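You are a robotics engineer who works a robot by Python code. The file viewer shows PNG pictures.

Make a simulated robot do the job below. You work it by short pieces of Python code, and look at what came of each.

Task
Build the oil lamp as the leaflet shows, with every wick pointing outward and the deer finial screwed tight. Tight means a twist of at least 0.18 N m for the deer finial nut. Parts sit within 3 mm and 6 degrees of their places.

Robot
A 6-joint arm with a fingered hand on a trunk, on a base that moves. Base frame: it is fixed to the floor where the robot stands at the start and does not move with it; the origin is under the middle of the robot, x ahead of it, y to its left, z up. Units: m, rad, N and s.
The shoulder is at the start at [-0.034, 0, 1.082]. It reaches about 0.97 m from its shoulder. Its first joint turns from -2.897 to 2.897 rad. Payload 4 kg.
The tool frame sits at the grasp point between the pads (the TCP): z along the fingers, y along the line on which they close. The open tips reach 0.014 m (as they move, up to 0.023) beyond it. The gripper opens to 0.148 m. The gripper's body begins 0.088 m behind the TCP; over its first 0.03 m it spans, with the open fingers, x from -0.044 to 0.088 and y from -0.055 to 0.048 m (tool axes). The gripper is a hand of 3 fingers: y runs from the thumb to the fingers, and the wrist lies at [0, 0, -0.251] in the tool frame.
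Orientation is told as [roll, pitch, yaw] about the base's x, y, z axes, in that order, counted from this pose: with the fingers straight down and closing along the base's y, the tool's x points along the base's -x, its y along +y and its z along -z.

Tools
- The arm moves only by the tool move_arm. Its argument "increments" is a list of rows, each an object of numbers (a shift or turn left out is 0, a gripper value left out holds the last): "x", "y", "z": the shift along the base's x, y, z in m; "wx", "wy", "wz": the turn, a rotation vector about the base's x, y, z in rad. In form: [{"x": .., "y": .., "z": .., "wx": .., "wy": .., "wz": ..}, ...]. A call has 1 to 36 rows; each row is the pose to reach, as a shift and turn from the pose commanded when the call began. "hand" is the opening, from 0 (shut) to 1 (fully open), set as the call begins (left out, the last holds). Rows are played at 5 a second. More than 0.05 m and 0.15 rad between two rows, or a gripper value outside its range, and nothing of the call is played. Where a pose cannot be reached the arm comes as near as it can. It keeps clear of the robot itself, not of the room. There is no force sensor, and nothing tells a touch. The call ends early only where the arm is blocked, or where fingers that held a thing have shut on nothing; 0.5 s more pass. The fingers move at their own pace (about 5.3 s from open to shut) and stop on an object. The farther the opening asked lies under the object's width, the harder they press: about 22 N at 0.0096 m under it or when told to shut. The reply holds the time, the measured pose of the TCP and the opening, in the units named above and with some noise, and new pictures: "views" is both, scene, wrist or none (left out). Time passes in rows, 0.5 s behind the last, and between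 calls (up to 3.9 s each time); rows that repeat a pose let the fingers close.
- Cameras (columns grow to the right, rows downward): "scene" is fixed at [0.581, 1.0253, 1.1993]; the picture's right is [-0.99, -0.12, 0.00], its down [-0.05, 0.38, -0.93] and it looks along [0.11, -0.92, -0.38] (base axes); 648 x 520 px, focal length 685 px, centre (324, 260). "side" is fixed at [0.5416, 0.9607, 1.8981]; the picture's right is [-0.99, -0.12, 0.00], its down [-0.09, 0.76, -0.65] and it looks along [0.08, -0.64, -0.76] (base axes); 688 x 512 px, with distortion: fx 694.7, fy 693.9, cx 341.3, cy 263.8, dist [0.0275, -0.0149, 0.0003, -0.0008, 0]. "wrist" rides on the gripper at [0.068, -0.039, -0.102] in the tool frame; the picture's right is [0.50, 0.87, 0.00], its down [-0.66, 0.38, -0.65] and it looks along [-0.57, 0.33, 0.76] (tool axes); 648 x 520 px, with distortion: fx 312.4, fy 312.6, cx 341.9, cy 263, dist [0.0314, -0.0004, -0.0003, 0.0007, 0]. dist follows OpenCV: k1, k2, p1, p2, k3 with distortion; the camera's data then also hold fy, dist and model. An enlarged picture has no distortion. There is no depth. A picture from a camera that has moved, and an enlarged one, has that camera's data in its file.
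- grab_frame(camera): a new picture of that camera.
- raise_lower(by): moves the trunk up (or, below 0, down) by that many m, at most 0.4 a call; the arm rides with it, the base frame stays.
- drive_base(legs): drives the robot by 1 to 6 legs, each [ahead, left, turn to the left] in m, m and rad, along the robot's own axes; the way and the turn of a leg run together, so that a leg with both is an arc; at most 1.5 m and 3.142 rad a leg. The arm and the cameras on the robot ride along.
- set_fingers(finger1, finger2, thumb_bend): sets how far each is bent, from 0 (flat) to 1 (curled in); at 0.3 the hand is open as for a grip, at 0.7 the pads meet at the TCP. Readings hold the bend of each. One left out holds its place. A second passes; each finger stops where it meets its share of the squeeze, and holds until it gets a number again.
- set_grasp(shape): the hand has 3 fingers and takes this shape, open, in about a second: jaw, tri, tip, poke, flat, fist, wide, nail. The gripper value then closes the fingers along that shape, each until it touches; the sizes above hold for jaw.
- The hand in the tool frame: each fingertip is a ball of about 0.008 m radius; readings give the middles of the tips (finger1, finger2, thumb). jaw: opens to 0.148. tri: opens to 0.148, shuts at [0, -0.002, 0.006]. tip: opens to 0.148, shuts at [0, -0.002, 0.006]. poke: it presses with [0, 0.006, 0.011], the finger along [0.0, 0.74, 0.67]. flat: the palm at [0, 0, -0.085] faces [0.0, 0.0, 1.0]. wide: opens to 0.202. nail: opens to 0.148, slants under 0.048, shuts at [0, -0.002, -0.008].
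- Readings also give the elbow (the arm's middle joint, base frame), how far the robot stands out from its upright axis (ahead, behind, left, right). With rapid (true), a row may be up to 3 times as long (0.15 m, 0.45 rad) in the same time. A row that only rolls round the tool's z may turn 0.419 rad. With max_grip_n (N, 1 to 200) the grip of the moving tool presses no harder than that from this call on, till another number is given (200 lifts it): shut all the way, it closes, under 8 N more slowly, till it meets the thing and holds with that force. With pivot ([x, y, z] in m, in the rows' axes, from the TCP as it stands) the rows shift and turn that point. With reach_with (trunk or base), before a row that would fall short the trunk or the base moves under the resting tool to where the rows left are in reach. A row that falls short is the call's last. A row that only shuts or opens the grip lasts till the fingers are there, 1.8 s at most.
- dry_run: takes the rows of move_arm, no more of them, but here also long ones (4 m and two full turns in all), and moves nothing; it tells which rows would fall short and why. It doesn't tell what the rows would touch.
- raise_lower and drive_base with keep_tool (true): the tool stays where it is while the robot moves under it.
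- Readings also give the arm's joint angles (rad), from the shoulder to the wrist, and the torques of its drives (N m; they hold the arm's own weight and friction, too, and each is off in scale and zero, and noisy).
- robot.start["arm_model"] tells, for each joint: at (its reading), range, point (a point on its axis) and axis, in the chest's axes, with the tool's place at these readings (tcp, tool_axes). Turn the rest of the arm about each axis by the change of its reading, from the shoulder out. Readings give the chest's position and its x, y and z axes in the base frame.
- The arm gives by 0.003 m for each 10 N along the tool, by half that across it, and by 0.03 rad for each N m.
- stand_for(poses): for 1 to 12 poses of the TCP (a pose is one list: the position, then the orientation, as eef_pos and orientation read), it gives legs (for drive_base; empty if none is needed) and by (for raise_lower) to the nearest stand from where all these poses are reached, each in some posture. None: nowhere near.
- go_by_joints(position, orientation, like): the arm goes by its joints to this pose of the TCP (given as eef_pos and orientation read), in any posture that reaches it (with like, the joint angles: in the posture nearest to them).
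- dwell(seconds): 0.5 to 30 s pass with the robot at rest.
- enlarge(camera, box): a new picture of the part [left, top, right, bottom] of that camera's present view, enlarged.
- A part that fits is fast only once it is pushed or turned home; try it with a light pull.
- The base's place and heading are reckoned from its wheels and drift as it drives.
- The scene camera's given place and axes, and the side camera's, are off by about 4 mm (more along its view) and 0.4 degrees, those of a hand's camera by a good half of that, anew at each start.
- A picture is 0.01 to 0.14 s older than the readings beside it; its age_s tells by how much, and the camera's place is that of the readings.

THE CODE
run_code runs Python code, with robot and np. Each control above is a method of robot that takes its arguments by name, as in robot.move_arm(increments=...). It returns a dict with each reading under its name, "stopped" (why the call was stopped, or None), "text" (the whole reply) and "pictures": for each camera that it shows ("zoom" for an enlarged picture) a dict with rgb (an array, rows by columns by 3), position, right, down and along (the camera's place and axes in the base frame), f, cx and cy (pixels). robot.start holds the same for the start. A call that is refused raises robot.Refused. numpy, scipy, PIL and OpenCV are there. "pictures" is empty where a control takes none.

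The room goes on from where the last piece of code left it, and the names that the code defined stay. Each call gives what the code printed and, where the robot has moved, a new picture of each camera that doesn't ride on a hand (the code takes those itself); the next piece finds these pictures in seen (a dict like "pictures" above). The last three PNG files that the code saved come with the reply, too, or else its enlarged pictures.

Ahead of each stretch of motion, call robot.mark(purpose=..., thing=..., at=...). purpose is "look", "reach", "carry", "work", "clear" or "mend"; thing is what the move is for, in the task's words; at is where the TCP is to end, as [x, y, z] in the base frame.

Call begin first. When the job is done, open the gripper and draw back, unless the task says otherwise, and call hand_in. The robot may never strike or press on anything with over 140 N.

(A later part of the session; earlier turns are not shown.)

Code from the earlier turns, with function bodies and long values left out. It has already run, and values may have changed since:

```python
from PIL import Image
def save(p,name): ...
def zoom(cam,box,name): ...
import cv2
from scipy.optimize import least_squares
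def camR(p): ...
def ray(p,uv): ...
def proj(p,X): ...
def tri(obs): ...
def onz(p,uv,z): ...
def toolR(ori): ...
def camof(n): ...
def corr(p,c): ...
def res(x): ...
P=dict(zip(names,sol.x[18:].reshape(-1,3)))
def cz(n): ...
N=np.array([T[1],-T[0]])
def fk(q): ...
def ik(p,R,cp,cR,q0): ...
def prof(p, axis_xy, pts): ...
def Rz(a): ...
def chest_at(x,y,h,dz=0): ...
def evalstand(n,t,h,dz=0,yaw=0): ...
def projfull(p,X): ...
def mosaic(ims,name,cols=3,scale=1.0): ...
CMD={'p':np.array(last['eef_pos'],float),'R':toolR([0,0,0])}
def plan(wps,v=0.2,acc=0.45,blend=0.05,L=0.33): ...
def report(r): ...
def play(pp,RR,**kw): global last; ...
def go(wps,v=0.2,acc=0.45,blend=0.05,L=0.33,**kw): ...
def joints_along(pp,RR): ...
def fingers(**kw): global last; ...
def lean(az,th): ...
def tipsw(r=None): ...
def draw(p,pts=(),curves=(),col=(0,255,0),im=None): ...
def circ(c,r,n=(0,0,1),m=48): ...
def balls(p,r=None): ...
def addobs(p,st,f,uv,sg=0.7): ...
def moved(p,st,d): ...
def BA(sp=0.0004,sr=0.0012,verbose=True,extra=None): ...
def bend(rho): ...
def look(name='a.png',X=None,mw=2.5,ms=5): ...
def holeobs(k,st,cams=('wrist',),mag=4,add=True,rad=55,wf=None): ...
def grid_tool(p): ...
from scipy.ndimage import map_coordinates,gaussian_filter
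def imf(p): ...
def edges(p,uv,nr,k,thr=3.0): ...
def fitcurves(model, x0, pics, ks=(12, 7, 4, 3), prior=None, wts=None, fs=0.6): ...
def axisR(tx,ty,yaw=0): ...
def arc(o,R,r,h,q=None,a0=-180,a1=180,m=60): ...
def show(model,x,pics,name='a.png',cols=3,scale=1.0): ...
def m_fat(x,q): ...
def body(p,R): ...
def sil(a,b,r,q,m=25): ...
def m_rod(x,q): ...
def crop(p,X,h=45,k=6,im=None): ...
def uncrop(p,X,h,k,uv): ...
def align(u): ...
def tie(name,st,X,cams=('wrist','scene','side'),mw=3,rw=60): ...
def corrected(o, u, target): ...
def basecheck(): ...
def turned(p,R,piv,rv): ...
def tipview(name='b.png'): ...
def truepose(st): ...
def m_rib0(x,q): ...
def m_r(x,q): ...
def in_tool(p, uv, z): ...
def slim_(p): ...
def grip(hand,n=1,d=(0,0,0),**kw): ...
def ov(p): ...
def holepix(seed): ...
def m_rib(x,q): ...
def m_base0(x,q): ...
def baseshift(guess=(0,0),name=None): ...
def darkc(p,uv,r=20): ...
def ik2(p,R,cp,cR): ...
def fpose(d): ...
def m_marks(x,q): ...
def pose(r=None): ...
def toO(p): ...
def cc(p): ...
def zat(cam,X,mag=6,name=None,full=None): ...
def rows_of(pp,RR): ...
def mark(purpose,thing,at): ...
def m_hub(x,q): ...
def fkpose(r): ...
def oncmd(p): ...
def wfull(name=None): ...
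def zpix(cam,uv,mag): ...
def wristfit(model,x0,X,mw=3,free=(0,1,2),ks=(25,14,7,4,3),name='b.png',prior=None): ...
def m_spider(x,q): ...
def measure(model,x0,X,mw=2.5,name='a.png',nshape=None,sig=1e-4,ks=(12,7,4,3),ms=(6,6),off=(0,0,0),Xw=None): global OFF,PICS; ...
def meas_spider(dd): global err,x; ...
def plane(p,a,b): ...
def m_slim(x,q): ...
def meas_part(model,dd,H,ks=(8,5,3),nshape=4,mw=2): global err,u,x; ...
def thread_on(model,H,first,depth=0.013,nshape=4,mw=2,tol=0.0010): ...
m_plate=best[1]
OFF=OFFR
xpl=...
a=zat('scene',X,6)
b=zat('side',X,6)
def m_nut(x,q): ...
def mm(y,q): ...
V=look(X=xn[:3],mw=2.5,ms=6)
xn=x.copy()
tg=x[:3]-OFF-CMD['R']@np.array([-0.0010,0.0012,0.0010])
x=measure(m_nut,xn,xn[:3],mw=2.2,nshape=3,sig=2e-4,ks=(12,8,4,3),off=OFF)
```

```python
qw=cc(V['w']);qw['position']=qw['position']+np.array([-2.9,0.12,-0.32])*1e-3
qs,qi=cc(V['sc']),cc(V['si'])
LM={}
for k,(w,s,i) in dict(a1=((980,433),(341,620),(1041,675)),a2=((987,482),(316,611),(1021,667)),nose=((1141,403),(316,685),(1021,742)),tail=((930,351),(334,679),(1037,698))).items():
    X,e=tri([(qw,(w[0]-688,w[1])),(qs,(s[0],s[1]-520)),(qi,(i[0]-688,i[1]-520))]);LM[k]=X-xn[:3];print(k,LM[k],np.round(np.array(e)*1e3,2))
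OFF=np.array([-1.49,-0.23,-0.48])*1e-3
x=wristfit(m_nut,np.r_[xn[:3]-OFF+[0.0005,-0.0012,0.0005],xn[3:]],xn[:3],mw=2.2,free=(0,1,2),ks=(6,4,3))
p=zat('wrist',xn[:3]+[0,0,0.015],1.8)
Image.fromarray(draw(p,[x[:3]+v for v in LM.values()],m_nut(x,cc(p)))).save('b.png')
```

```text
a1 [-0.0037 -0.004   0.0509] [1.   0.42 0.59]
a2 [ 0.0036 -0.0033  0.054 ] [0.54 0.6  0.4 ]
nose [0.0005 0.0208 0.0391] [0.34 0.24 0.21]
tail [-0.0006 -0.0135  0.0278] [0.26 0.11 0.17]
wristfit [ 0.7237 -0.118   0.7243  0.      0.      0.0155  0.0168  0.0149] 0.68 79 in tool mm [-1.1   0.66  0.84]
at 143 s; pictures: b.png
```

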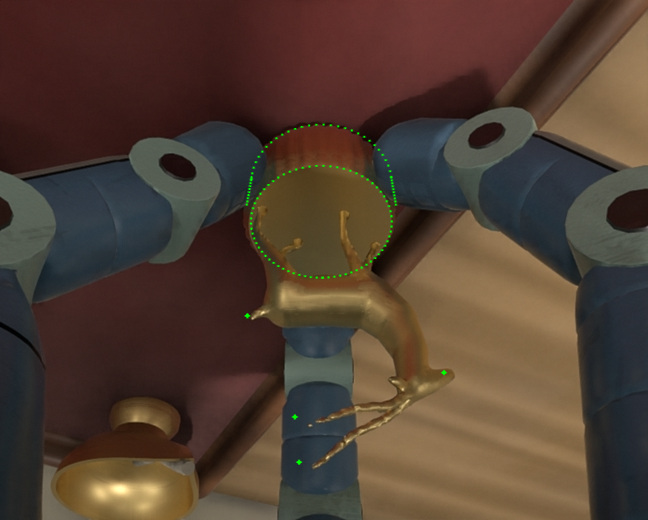

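```python
p0=CMD['p'].copy();Rr=lean(168,0);rt=np.array(P['rodtop'])
h=rt+[0,0,0.009+0.017]-np.array([-1.5,-0.8,-0.7])*1e-3-Rr@np.array([-0.0011,0.0005,0.0008])
wps=[(np.r_[p0[:2],0.775],lean(61.6,0),0.1),(np.r_[0.695,-0.05,0.90],lean(105,0)),(np.r_[0.645,0.10,0.978],lean(150,0)),(np.r_[h[:2],0.978],Rr),(h,Rr,0.06)]
pp,RR=plan(wps,blend=[0.025,0.06,0.04,0.012]);print(len(pp));print(np.round(np.c_[pp,pp[:,:2]@N[:2],np.linalg.norm(pp[:,:2]-rt[:2],axis=1)],3));d=robot.dry_run(increments=rows_of(pp,RR))['text'];print(d)
if 'every row is in reach' in d:
    mark('carry','deer finial nut',h-[0,0,0.01]);r=play(pp,RR)
    V=look(X=rt+[0,0,0.03],mw=1.8,ms=6)
```

```text
21
[[ 0.722 -0.118  0.734  0.705  0.313]
 [ 0.722 -0.118  0.753  0.705  0.313]
 [ 0.721 -0.115  0.773  0.703  0.31 ]
 [ 0.719 -0.111  0.788  0.699  0.305]
 [ 0.715 -0.101  0.807  0.691  0.294]
 [ 0.711 -0.09   0.827  0.683  0.283]
 [ 0.707 -0.079  0.846  0.675  0.271]
 [ 0.702 -0.068  0.865  0.666  0.259]
 [ 0.697 -0.055  0.882  0.656  0.245]
 [ 0.692 -0.04   0.898  0.644  0.229]
 [ 0.685 -0.02   0.914  0.63   0.208]
 [ 0.678  0.001  0.927  0.615  0.185]
 [ 0.67   0.024  0.939  0.598  0.162]
 [ 0.663  0.047  0.95   0.582  0.138]
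 [ 0.655  0.069  0.962  0.565  0.114]
 [ 0.648  0.093  0.971  0.549  0.089]
 [ 0.639  0.119  0.977  0.53   0.061]
 [ 0.63   0.148  0.978  0.51   0.031]
 [ 0.624  0.17   0.977  0.494  0.009]
 [ 0.621  0.177  0.97   0.49   0.002]
 [ 0.621  0.177  0.963  0.489  0.002]]
every row is in reach
fingertips at the last pose, as now bent (base frame): [[0.606, 0.156, 0.956], [0.615, 0.194, 0.956], [0.643, 0.167, 0.957]]
t 147.1 stopped None pos [0.6223 0.1776 0.9635] err mm [1.01 0.54 0.83] rot mrad [3.6 2.3 4.1] w 0.0305 bend [0.62, 0.62, 0.62]
   tips [[0.0191, 0.0109, 0.006], [-0.0188, 0.0108, 0.0049], [-0.0001, -0.0216, 0.005]] q [0.981, 0.197, 0.0, 1.768, 0.188, 1.073, -2.834] tau [0.87, -13.66, -0.35, -5.46, 0.09, 0.03, -0.01]
at 147 s; pictures: scene, side, a.png
```

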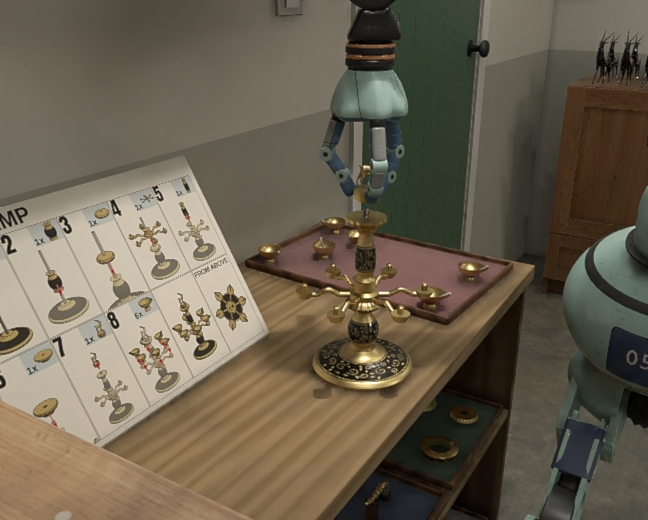

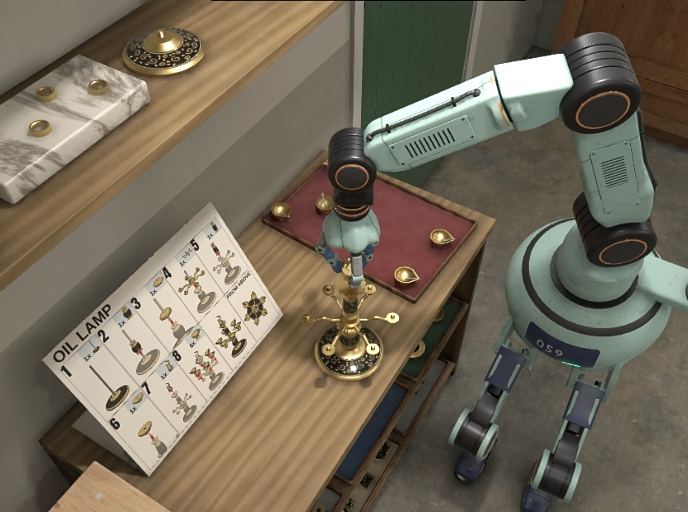

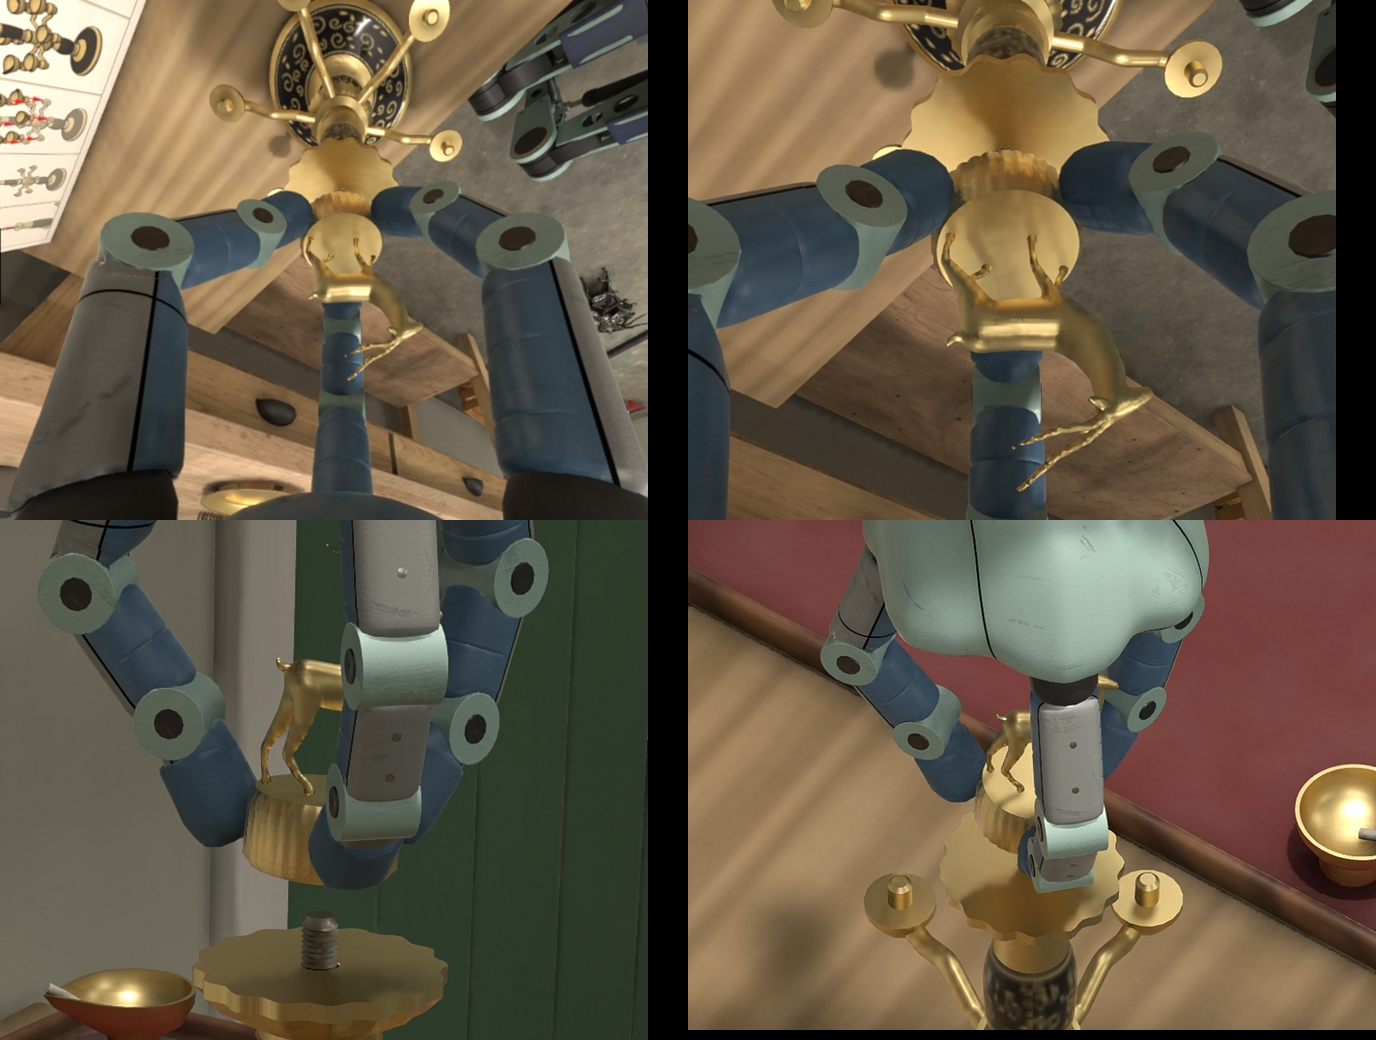

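```python
pw=zat('wrist',rt+[0,0,0.035],1.7);pw2=zat('wrist',rt+[0,0,0.068],3.2);ps=zat('scene',rt+[0,0,0.035],6);pi_=zat('side',rt+[0,0,0.035],6)
def up(p,box,k):
    im=np.asarray(p['rgb']).astype(np.uint8)[box[1]:box[3],box[0]:box[2]];return cv2.resize(im,None,fx=k,fy=k,interpolation=cv2.INTER_CUBIC)
mosaic([pw2,pw],'a.png',2)
mosaic([up(ps,(220,20,450,420),2.5),up(pi_,(250,130,480,400),2.5)],'b.png',2)
```

```text
at 147 s; pictures: a.png, b.png
```

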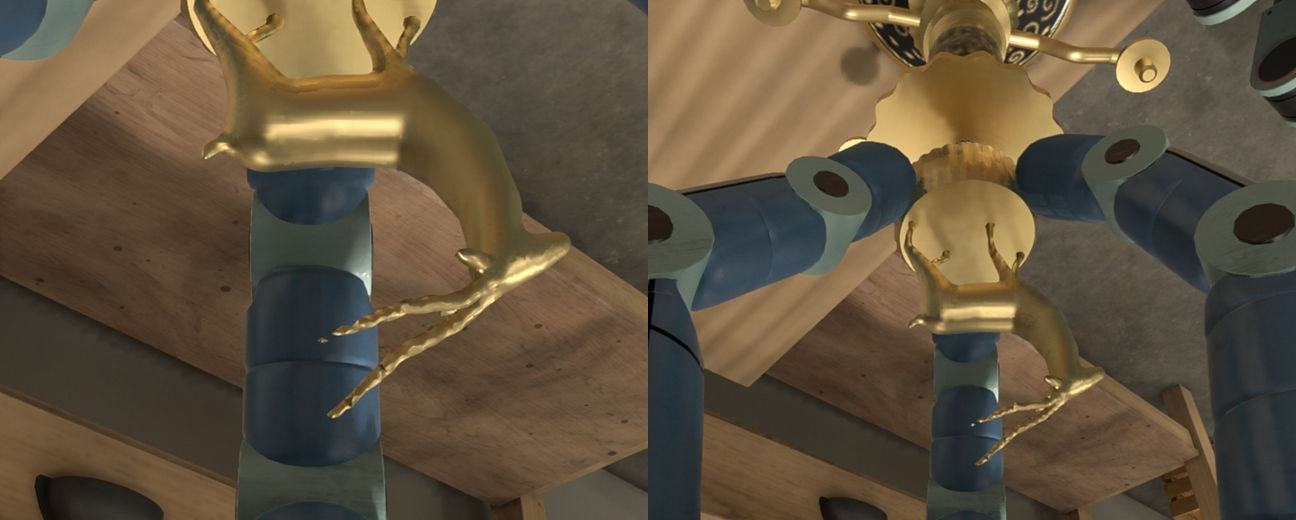

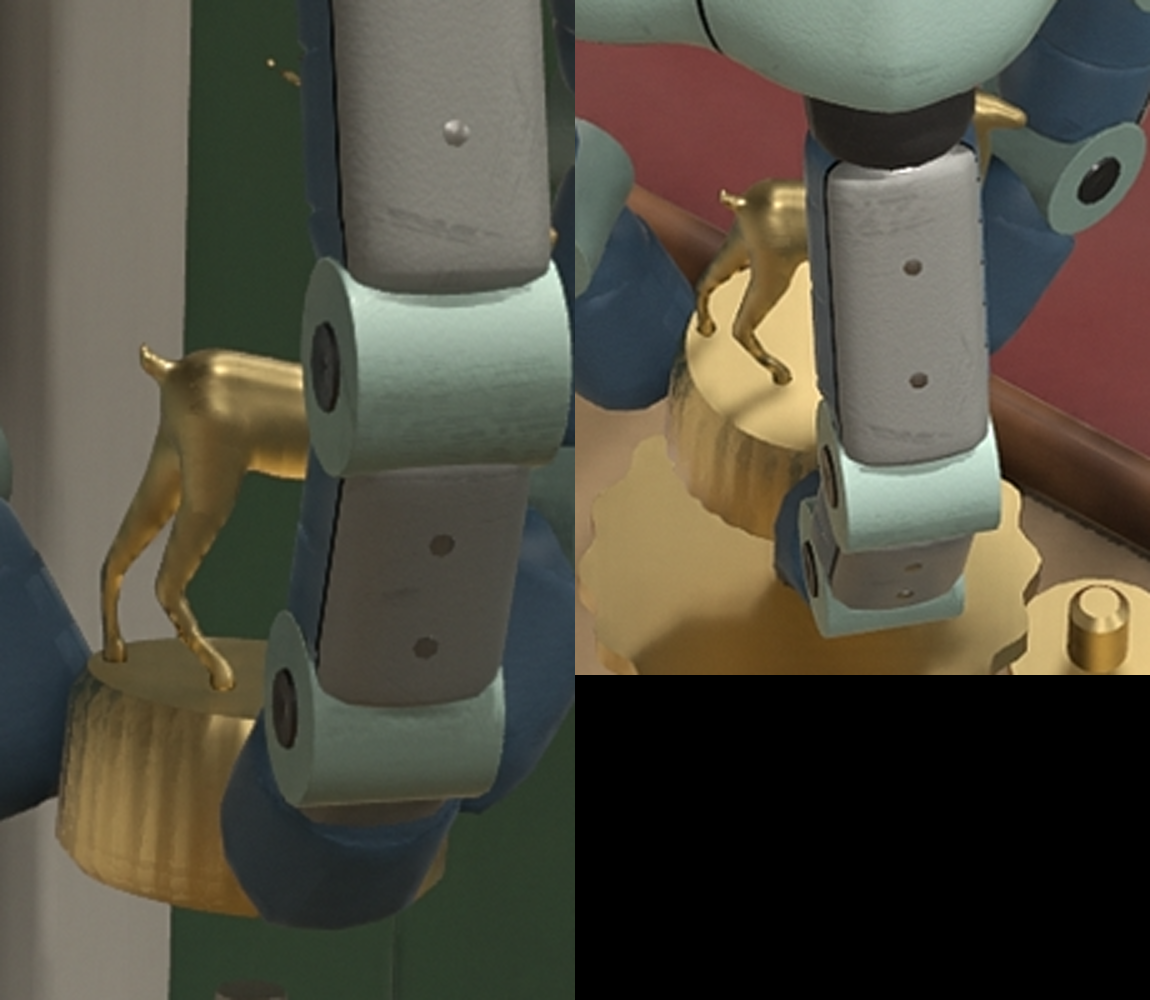

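```python
def lms(s): return dict(a1=np.array([s[0],s[1],s[2]]),a2=np.array([s[7],-s[1],s[8]]),nose=np.array([s[3],0,s[4]]),tail=np.array([s[5],0,s[6]]))
qa,qb=cc(a),cc(b)
ref=[(qa,'a2',(310.3,136)),(qa,'a1',(336,142.3)),(qa,'nose',(310.3,209.7)),(qa,'tail',(328.3,205.7)),(qb,'a2',(332,177.3)),(qb,'a1',(354,180.7)),(qb,'nose',(332.7,250)),(qb,'tail',(348.7,207)),(qw,'a2',(987-688,482)),(qw,'nose',(1141-688,403)),(qw,'tail',(930-688,351))]
cur=[(pw2,'a1',(322,340)),(pw2,'a2',(329,417)),(pw2,'nose',(571,240)),(pw2,'tail',(204,157)),(ps,'a1',(327.7,44.9)),(ps,'tail',(276.9,157.7)),(ps,'nose',(442.9,114.5)),(pi_,'tail',(308.5,206.1)),(pi_,'nose',(430.5,178.1))]
cur=[(cc(p),k,uv) for p,k,uv in cur]
def plate_arc(q,half=65):
    o=xpl[:3];R=axisR(*xpl[3:6]);d=R.T@(q['position']-o);t=np.round(np.arctan2(d[1],d[0]),1)+np.radians(np.linspace(-half,half,90));nn=m_plate.__defaults__[0];r=xpl[7]+xpl[8]*np.cos(nn*t)
    return o+np.stack([r*np.cos(t),r*np.sin(t),0*t],1)@R.T
def mod(y,q):
    cu=m_nut(np.r_[y[:5],xn[5:]],q)
    if q['cam']=='wrist': return [cu[0]-y[6:9],cu[1][6:-6]-y[6:9],plate_arc(q)-y[6:9]]
    return cu
def pri(y):
    L=lms(y[10:]);r=[]
    for q,k,uv in ref: r+=list(proj(q,xn[:3]+Rz(y[9])@L[k])-uv)
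    for q,k,uv in cur: r+=list(proj(q,y[:3]+axisR(*y[3:6])@L[k]-(y[6:9] if q['cam']=='wrist' else 0))-uv)
    return np.r_[np.tile(np.array(r)*0.6,6),(y[6:9]-[-.001,-.0005,-.0005])/0.002]
y0=np.r_[rt+[0,0,0.026],-0.1,0,np.radians(88+106),-.001,-.0005,-.0005,np.radians(88),-0.004,0.004,0.054,0.0208,0.039,-0.0135,0.028,-0.0035,0.054]
y0=least_squares(pri,y0,x_scale='jac').x;print(y0)
y,e,n=fitcurves(mod,y0,[pw,ps,pi_],ks=(6,4,3),prior=pri);print(y,e,n);print(np.round(pri(y)[:40]/0.6,1))
show(mod,y,[pw,ps,pi_],'a.png',2)
u=axisR(*y[3:5])[:,2];print('tilt',np.degrees(y[3:5]),'bottom-rod',(y[:3]-u*0.017-rt)*1e3,'OFF',y[6:9]*1e3,'in tool',CMD['R'].T@(y[:3]-y[6:9]-CMD['p'])*1e3)
```

```text
[ 0.6191  0.1768  0.9629 -0.0814 -0.0367  3.3712 -0.0017  0.0003 -0.0003  1.5395 -0.0045  0.004   0.0522  0.0208  0.0396 -0.0135  0.0282 -0.0033
  0.0543]
[ 0.6189  0.177   0.9629 -0.0738 -0.0578  3.3699 -0.0017 -0.0002 -0.0006  1.5373 -0.0045  0.0039  0.0523  0.0208  0.0394 -0.0135  0.0281 -0.0033
  0.0543] 0.250640528784686 533
[-1.1 -0.3 -0.4 -0.3 -0.9  1.3 -0.8 -0.2 -0.3 -0.4 -1.   0.1 -0.7  1.5 -0.5  0.2 -1.5 -1.3  0.5  0.  -0.   0.3 -0.1 -0.3  0.4  0.  -0.2  0.7 -0.3
  0.3  0.1 -1.   0.3  0.9 -0.7  0.6  0.4  0.5 -0.1 -1.9]
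tilt [-4.2274 -3.3109] bottom-rod [ 0.5723  0.5404 10.7622] OFF [-1.7023 -0.2367 -0.5764] in tool [-0.0188  0.7588 -0.764 ]
at 147 s; pictures: a.png
```

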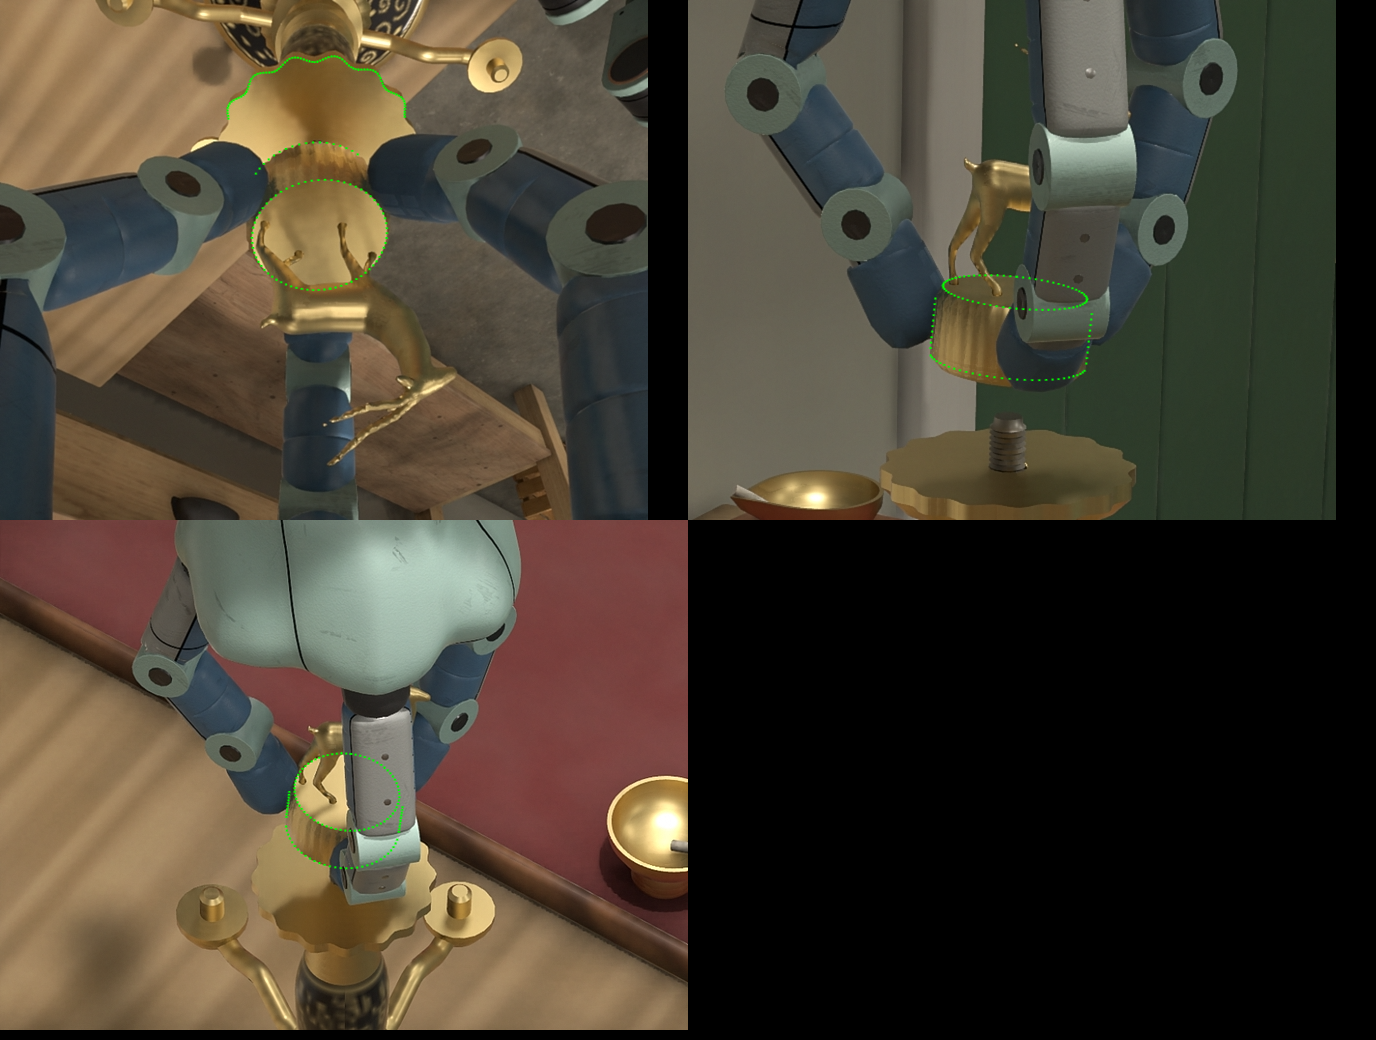

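```python
OFF=y[6:9].copy();SD=y[10:].copy();HN=0.017
u=axisR(*np.radians([-4.4,-2.9]))[:,2];bot=y[:3]-u*HN
p1,R1=corrected(bot-OFF,u,rt+[0,0,0.002]-OFF)
r=go([(p1,R1)],v=0.04)
def meas_nut(y0,name='a.png',ks=(7,4,3),tsig=0.02,plate=True):
    global OFF,PICS
    pics=[zat('wrist',y0[:3]+[0,0,0.007],1.7),zat('scene',y0[:3]+[0,0,0.007],6),zat('side',y0[:3]+[0,0,0.007],6)]
    y0=np.r_[y0[:6],OFF]
    def pr(y): return np.r_[(y[3:5]-y0[3:5])/tsig,(y[5]-y0[5])/0.01,(y[6:9]-y0[6:9])/0.001]
    y,e,n=fitcurves(mod,y0,pics,ks=ks,prior=pr);OFF=y[6:9].copy();PICS=pics
    L=[y[:3]+axisR(*y[3:6])@v for v in lms(SD).values()]
    mosaic([draw(p,[l-(OFF if p['cam']=='wrist' else 0) for l in L],mod(y,cc(p))) for p in pics],name,2)
    u=axisR(*y[3:5])[:,2];print('top',y[:3],'tilt',np.degrees(y[3:5]),'bottom-rod',(y[:3]-u*HN-rt)*1e3,'OFF',y[6:9]*1e3,'in tool',CMD['R'].T@(y[:3]-y[6:9]-CMD['p'])*1e3,round(e,2));return y
y=meas_nut(np.r_[rt+[0,0,0.002+HN],0,0,y[5]])
```

```text
t 148.4 stopped None pos [0.6215 0.1786 0.9541] err mm [-0.42  1.13  0.16] rot mrad [ 3.2 -1.4  1.1] w 0.0306 bend [0.63, 0.62, 0.62]
   tips [[0.0191, 0.0109, 0.006], [-0.0188, 0.0108, 0.0049], [0.0002, -0.0219, 0.0044]] q [0.956, 0.262, 0.0, 1.698, 0.14, 1.157, -2.787] tau [0.44, -13.84, -0.03, -5.73, -0.09, 0.07, 0.03]
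top [0.6198 0.1779 0.9538] tilt [ 0.5928 -0.1133] bottom-rod [0.0297 0.4594 1.6393] OFF [-1.8458  0.0584 -1.1828] in tool [-0.2021  0.4613 -1.0411] 0.3
at 148 s; pictures: scene, side, a.png
```

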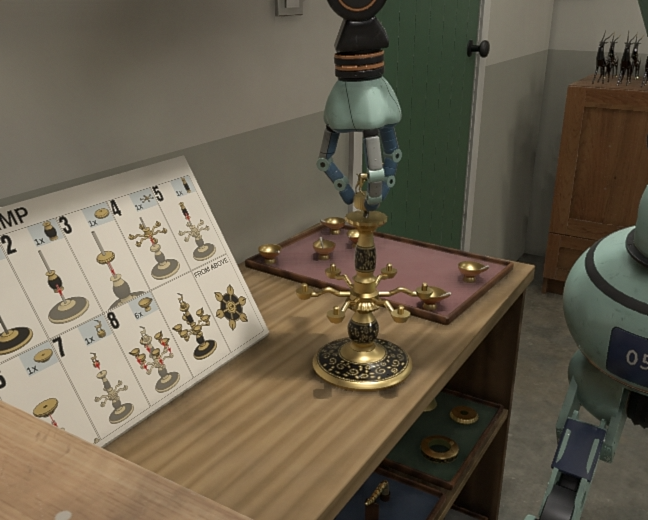

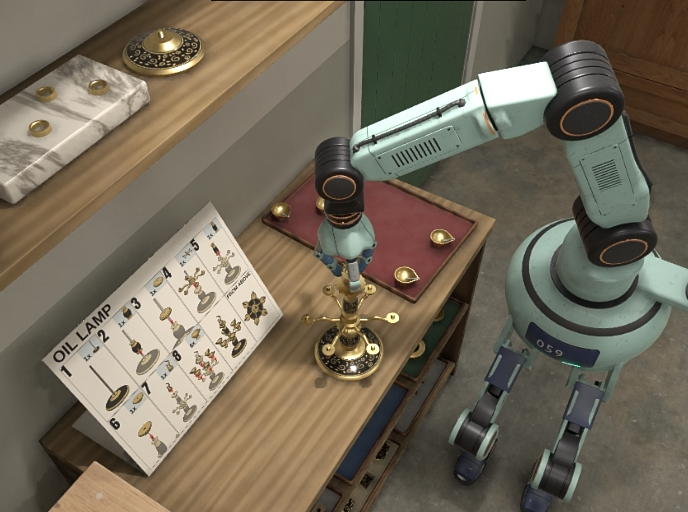

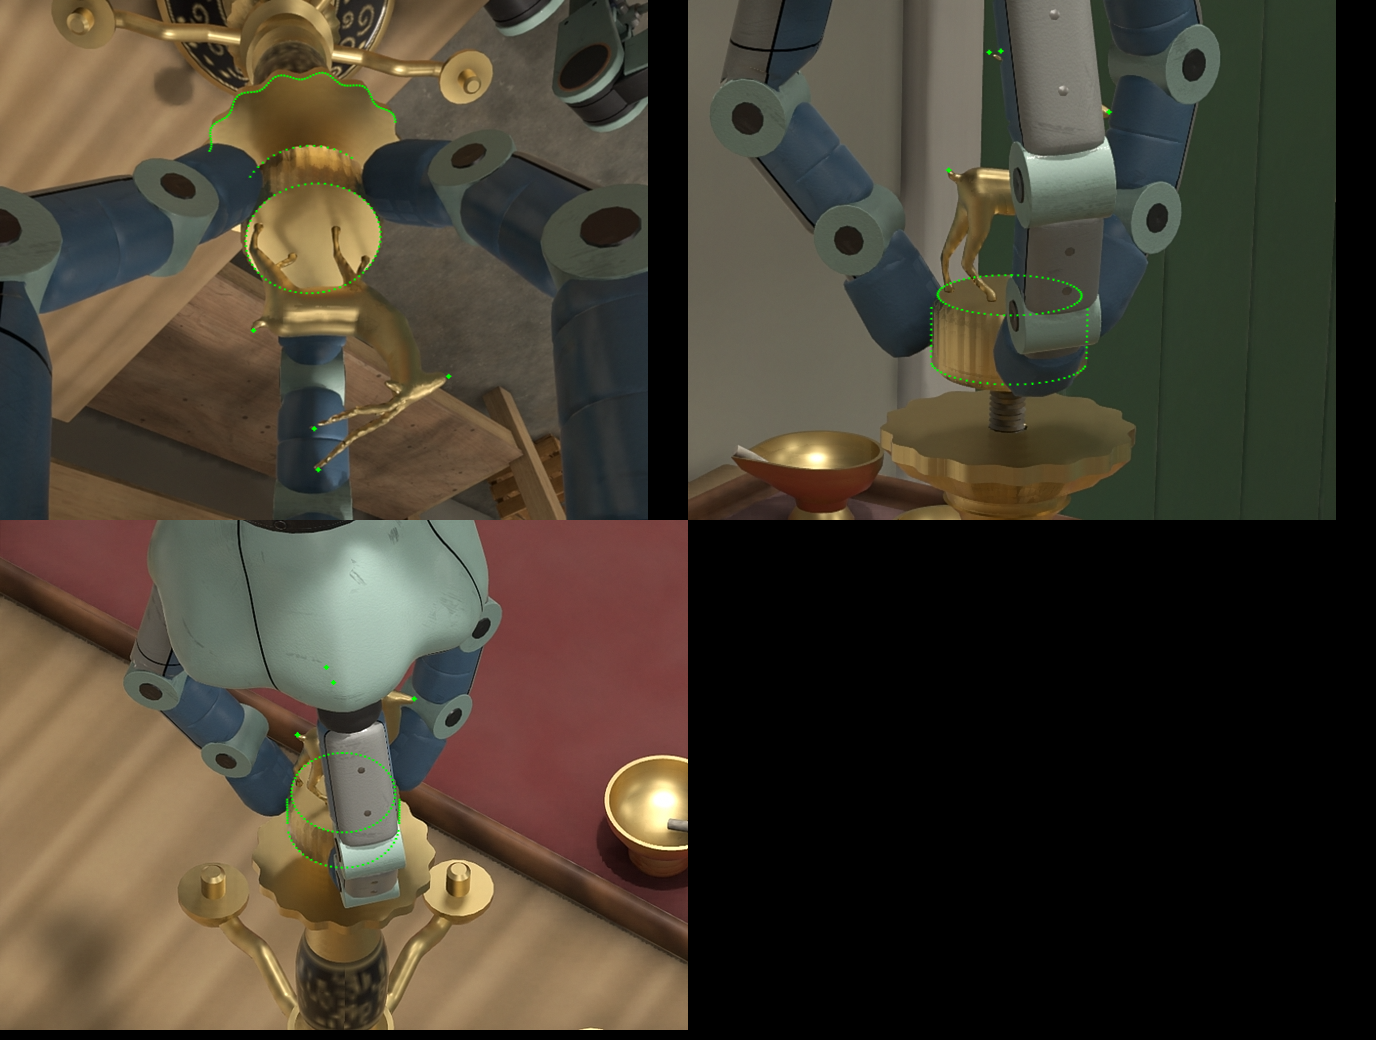

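```python
dd=np.array([0.0001,-0.0003,-0.0048])
r=go([(CMD['p']+dd,None)],v=0.012)
y=meas_nut(np.r_[y[:3]+dd,0,0,y[5]])
```

```text
t 149.4 stopped None pos [0.622  0.1768 0.9477] err mm [-0.   -0.37 -1.44] rot mrad [ 1.9  2.  -0.1] w 0.0306 bend [0.63, 0.62, 0.62]
   tips [[0.0191, 0.0109, 0.006], [-0.0197, 0.0104, 0.0049], [0.0002, -0.0219, 0.0044]] q [0.955, 0.269, 0.0, 1.705, 0.14, 1.145, -2.787] tau [0.75, -13.51, 0.24, -5.52, -0.2, 0.1, 0.04]
top [0.6201 0.1785 0.9486] tilt [1.0057 0.289 ] bottom-rod [ 0.2189  0.9868 -3.5837] OFF [-1.8451  1.0689 -1.7898] in tool [-0.1712  0.2538 -1.2353] 0.45
at 149 s; pictures: scene, side, a.png
```

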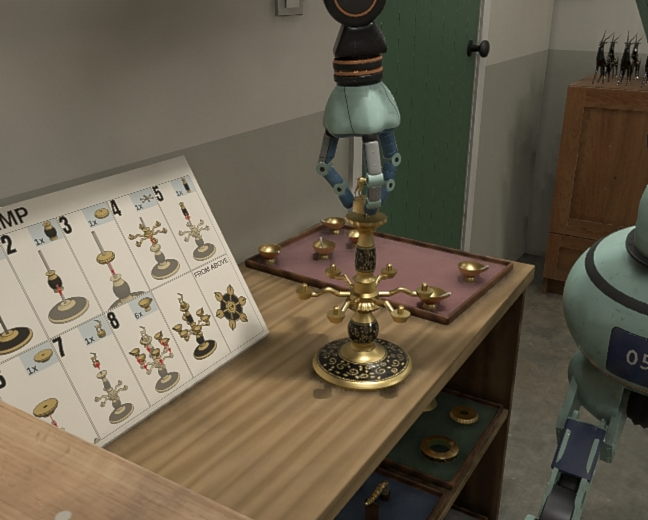

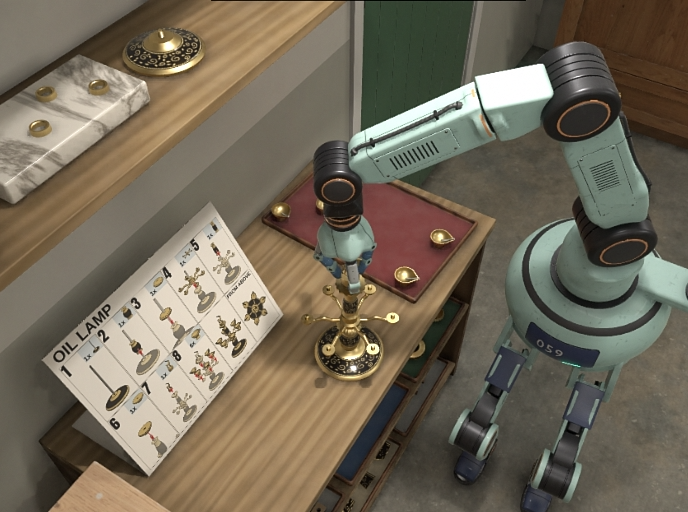

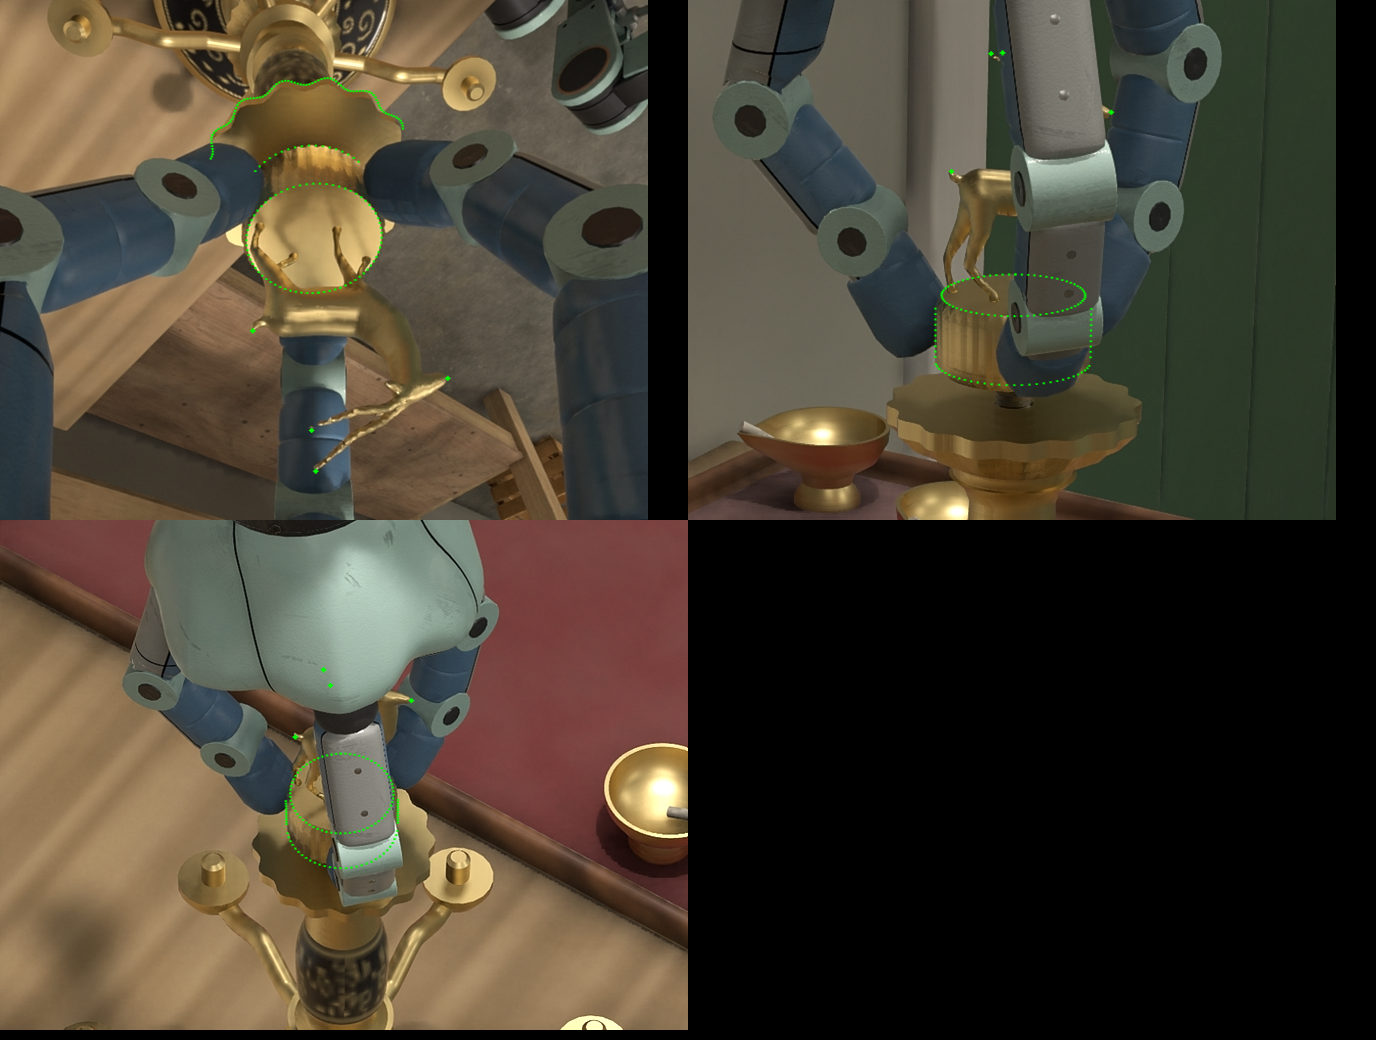

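```python
OFF=np.array([-1.8,0,-1.0])*1e-3
dd=np.array([0,-0.0002,-0.003])
r=go([(CMD['p']+dd,None)],v=0.012)
y=meas_nut(np.r_[rt[:2],y[2]-0.002,0,0,y[5]],ks=(6,4,3))
```

```text
t 150.2 stopped None pos [0.6216 0.1759 0.9456] err mm [-0.39 -1.07 -0.54] rot mrad [ 1.9  2.  -0.1] w 0.0306 bend [0.63, 0.62, 0.62]
   tips [[0.0191, 0.0109, 0.006], [-0.0201, 0.0107, 0.0049], [-0.0001, -0.0207, 0.0045]] q [0.956, 0.269, 0.0, 1.712, 0.141, 1.136, -2.791] tau [2.15, -12.57, 0.03, -5.15, -0.91, 0.27, 0.03]
top [0.6196 0.1775 0.9456] tilt [-0.0091  0.0573] bottom-rod [ 0.0901  0.0793 -6.6178] OFF [-2.0798 -0.3191 -1.5607] in tool [-0.7456  0.5556 -0.992 ] 0.24
at 150 s; pictures: scene, side, a.png
```

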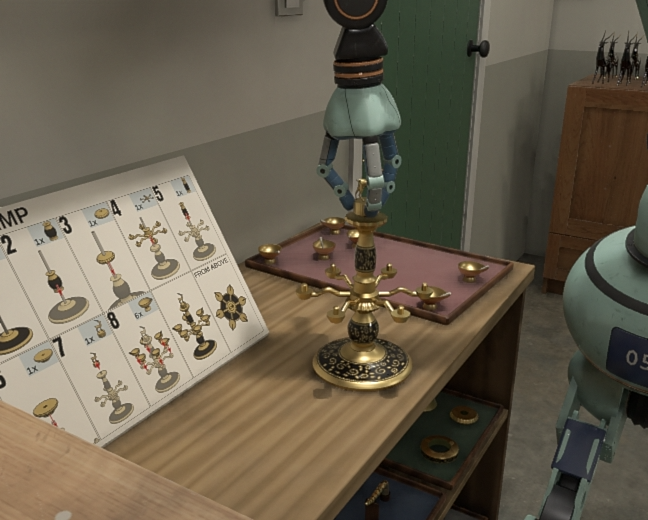

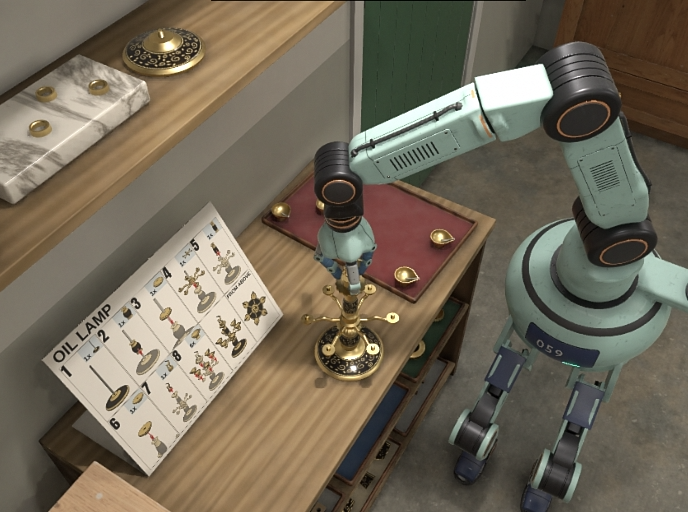

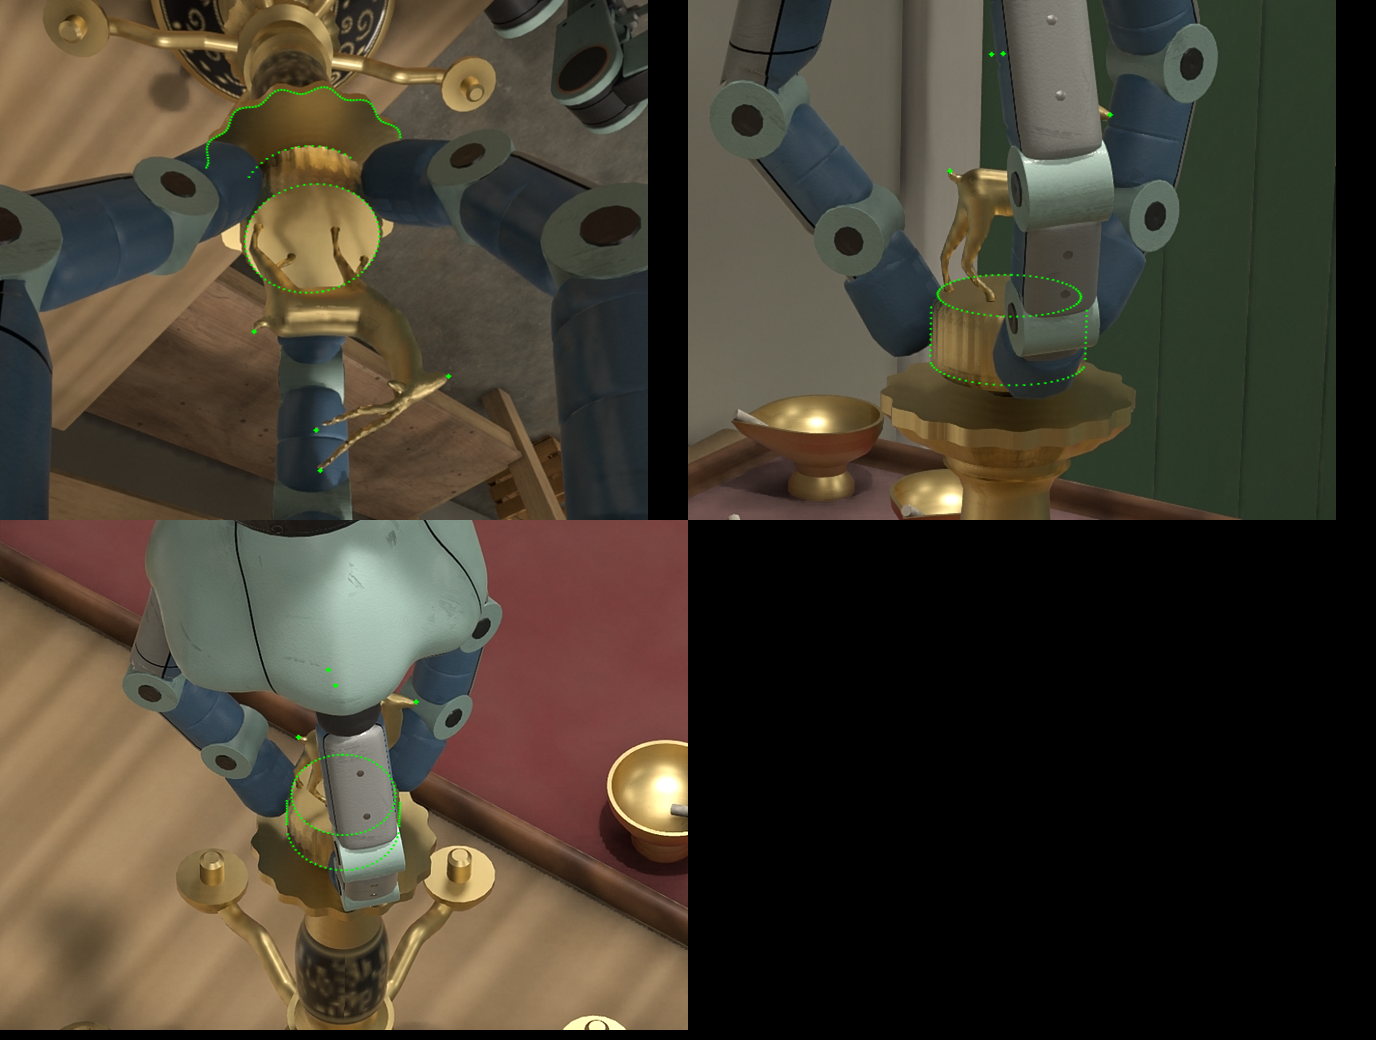

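```python
LB=np.r_[rt[:2],0.715]
def polar(p,z,r0,r1,c=None,nr=14):
    q=cc(p);c=rt[:2] if c is None else c;t=np.radians(np.arange(0,360,0.25));rr=np.linspace(r0,r1,nr)
    X=np.stack([c[0]+rr[:,None]*np.cos(t),c[1]+rr[:,None]*np.sin(t),z+0*rr[:,None]*t],-1);uv=proj(q,X)
    return map_coordinates(np.asarray(p['rgb']).astype(float).mean(2),[uv[...,1],uv[...,0]],order=1)
REFB=zat('side',LB,6);REFS=zat('scene',np.r_[rt[:2],0.80],3.5)
def baseturn():
    p=zat('side',LB,6);A=polar(REFB,0.713,0.04,0.064);B=polar(p,0.713,0.04,0.064);i=np.arange(30*4,160*4)
    sc=[np.corrcoef(A[:,i].ravel(),B[:,(i+s)%1440].ravel())[0,1] for s in range(-160,161)];k=int(np.argmax(sc));print('lamp base turned deg',(k-160)/4,'corr',round(sc[k],2));return (k-160)/4
piv=CMD['p']+CMD['R']@np.array([-0.0002,0.0001,0.0055]);print(piv)
def screw_slow(ang,dz,shift=(0,0,0),step=0.147,**kw):
    global piv
    n=int(np.ceil(ang/step));pp=[];RR=[];shift=np.array(shift,float)
    for i in range(1,n+1):
        p,R=turned(CMD['p'],CMD['R'],piv,[0,0,-ang*i/n]);pp.append(p+[0,0,dz*i/n]+shift*min(1,i/2));RR.append(R)
    d=robot.dry_run(increments=rows_of(pp,RR))['text'];assert 'every row is in reach' in d,d
    piv=piv+shift;return play(pp,RR,**kw)
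mark('work','deer finial nut',CMD['p']-[0,0,0.001])
r=screw_slow(2.05,-0.0007,shift=(0,0.0004,0))
y=meas_nut(np.r_[rt[:2],y[2]-0.0004,0,0,y[5]-2.05],ks=(6,4,3));baseturn()
```

```text
[0.6216 0.1769 0.9407]
t 153.4 stopped None pos [0.6198 0.1762 0.9456] err mm [-1.55 -0.68  0.16] rot mrad [-2.8 -0.8 -1.9] w 0.03 bend [0.62, 0.62, 0.62]
   tips [[0.0198, 0.0106, 0.0064], [-0.019, 0.0116, 0.0054], [-0.0001, -0.0207, 0.0045]] q [1.023, 0.218, 0.0, 1.808, 0.3, 1.03, -0.888] tau [2.22, -12.79, -0.24, -5.3, -0.5, -0.31, 0.08]
top [0.6196 0.1775 0.9451] tilt [0.0468 0.1507] bottom-rod [ 0.0559  0.0208 -7.0655] OFF [-2.0859 -0.37   -1.5136] in tool [ 0.4816  1.071  -1.0841] 0.23
lamp base turned deg 0.0 corr 0.99
at 153 s; pictures: scene, side, a.png
```

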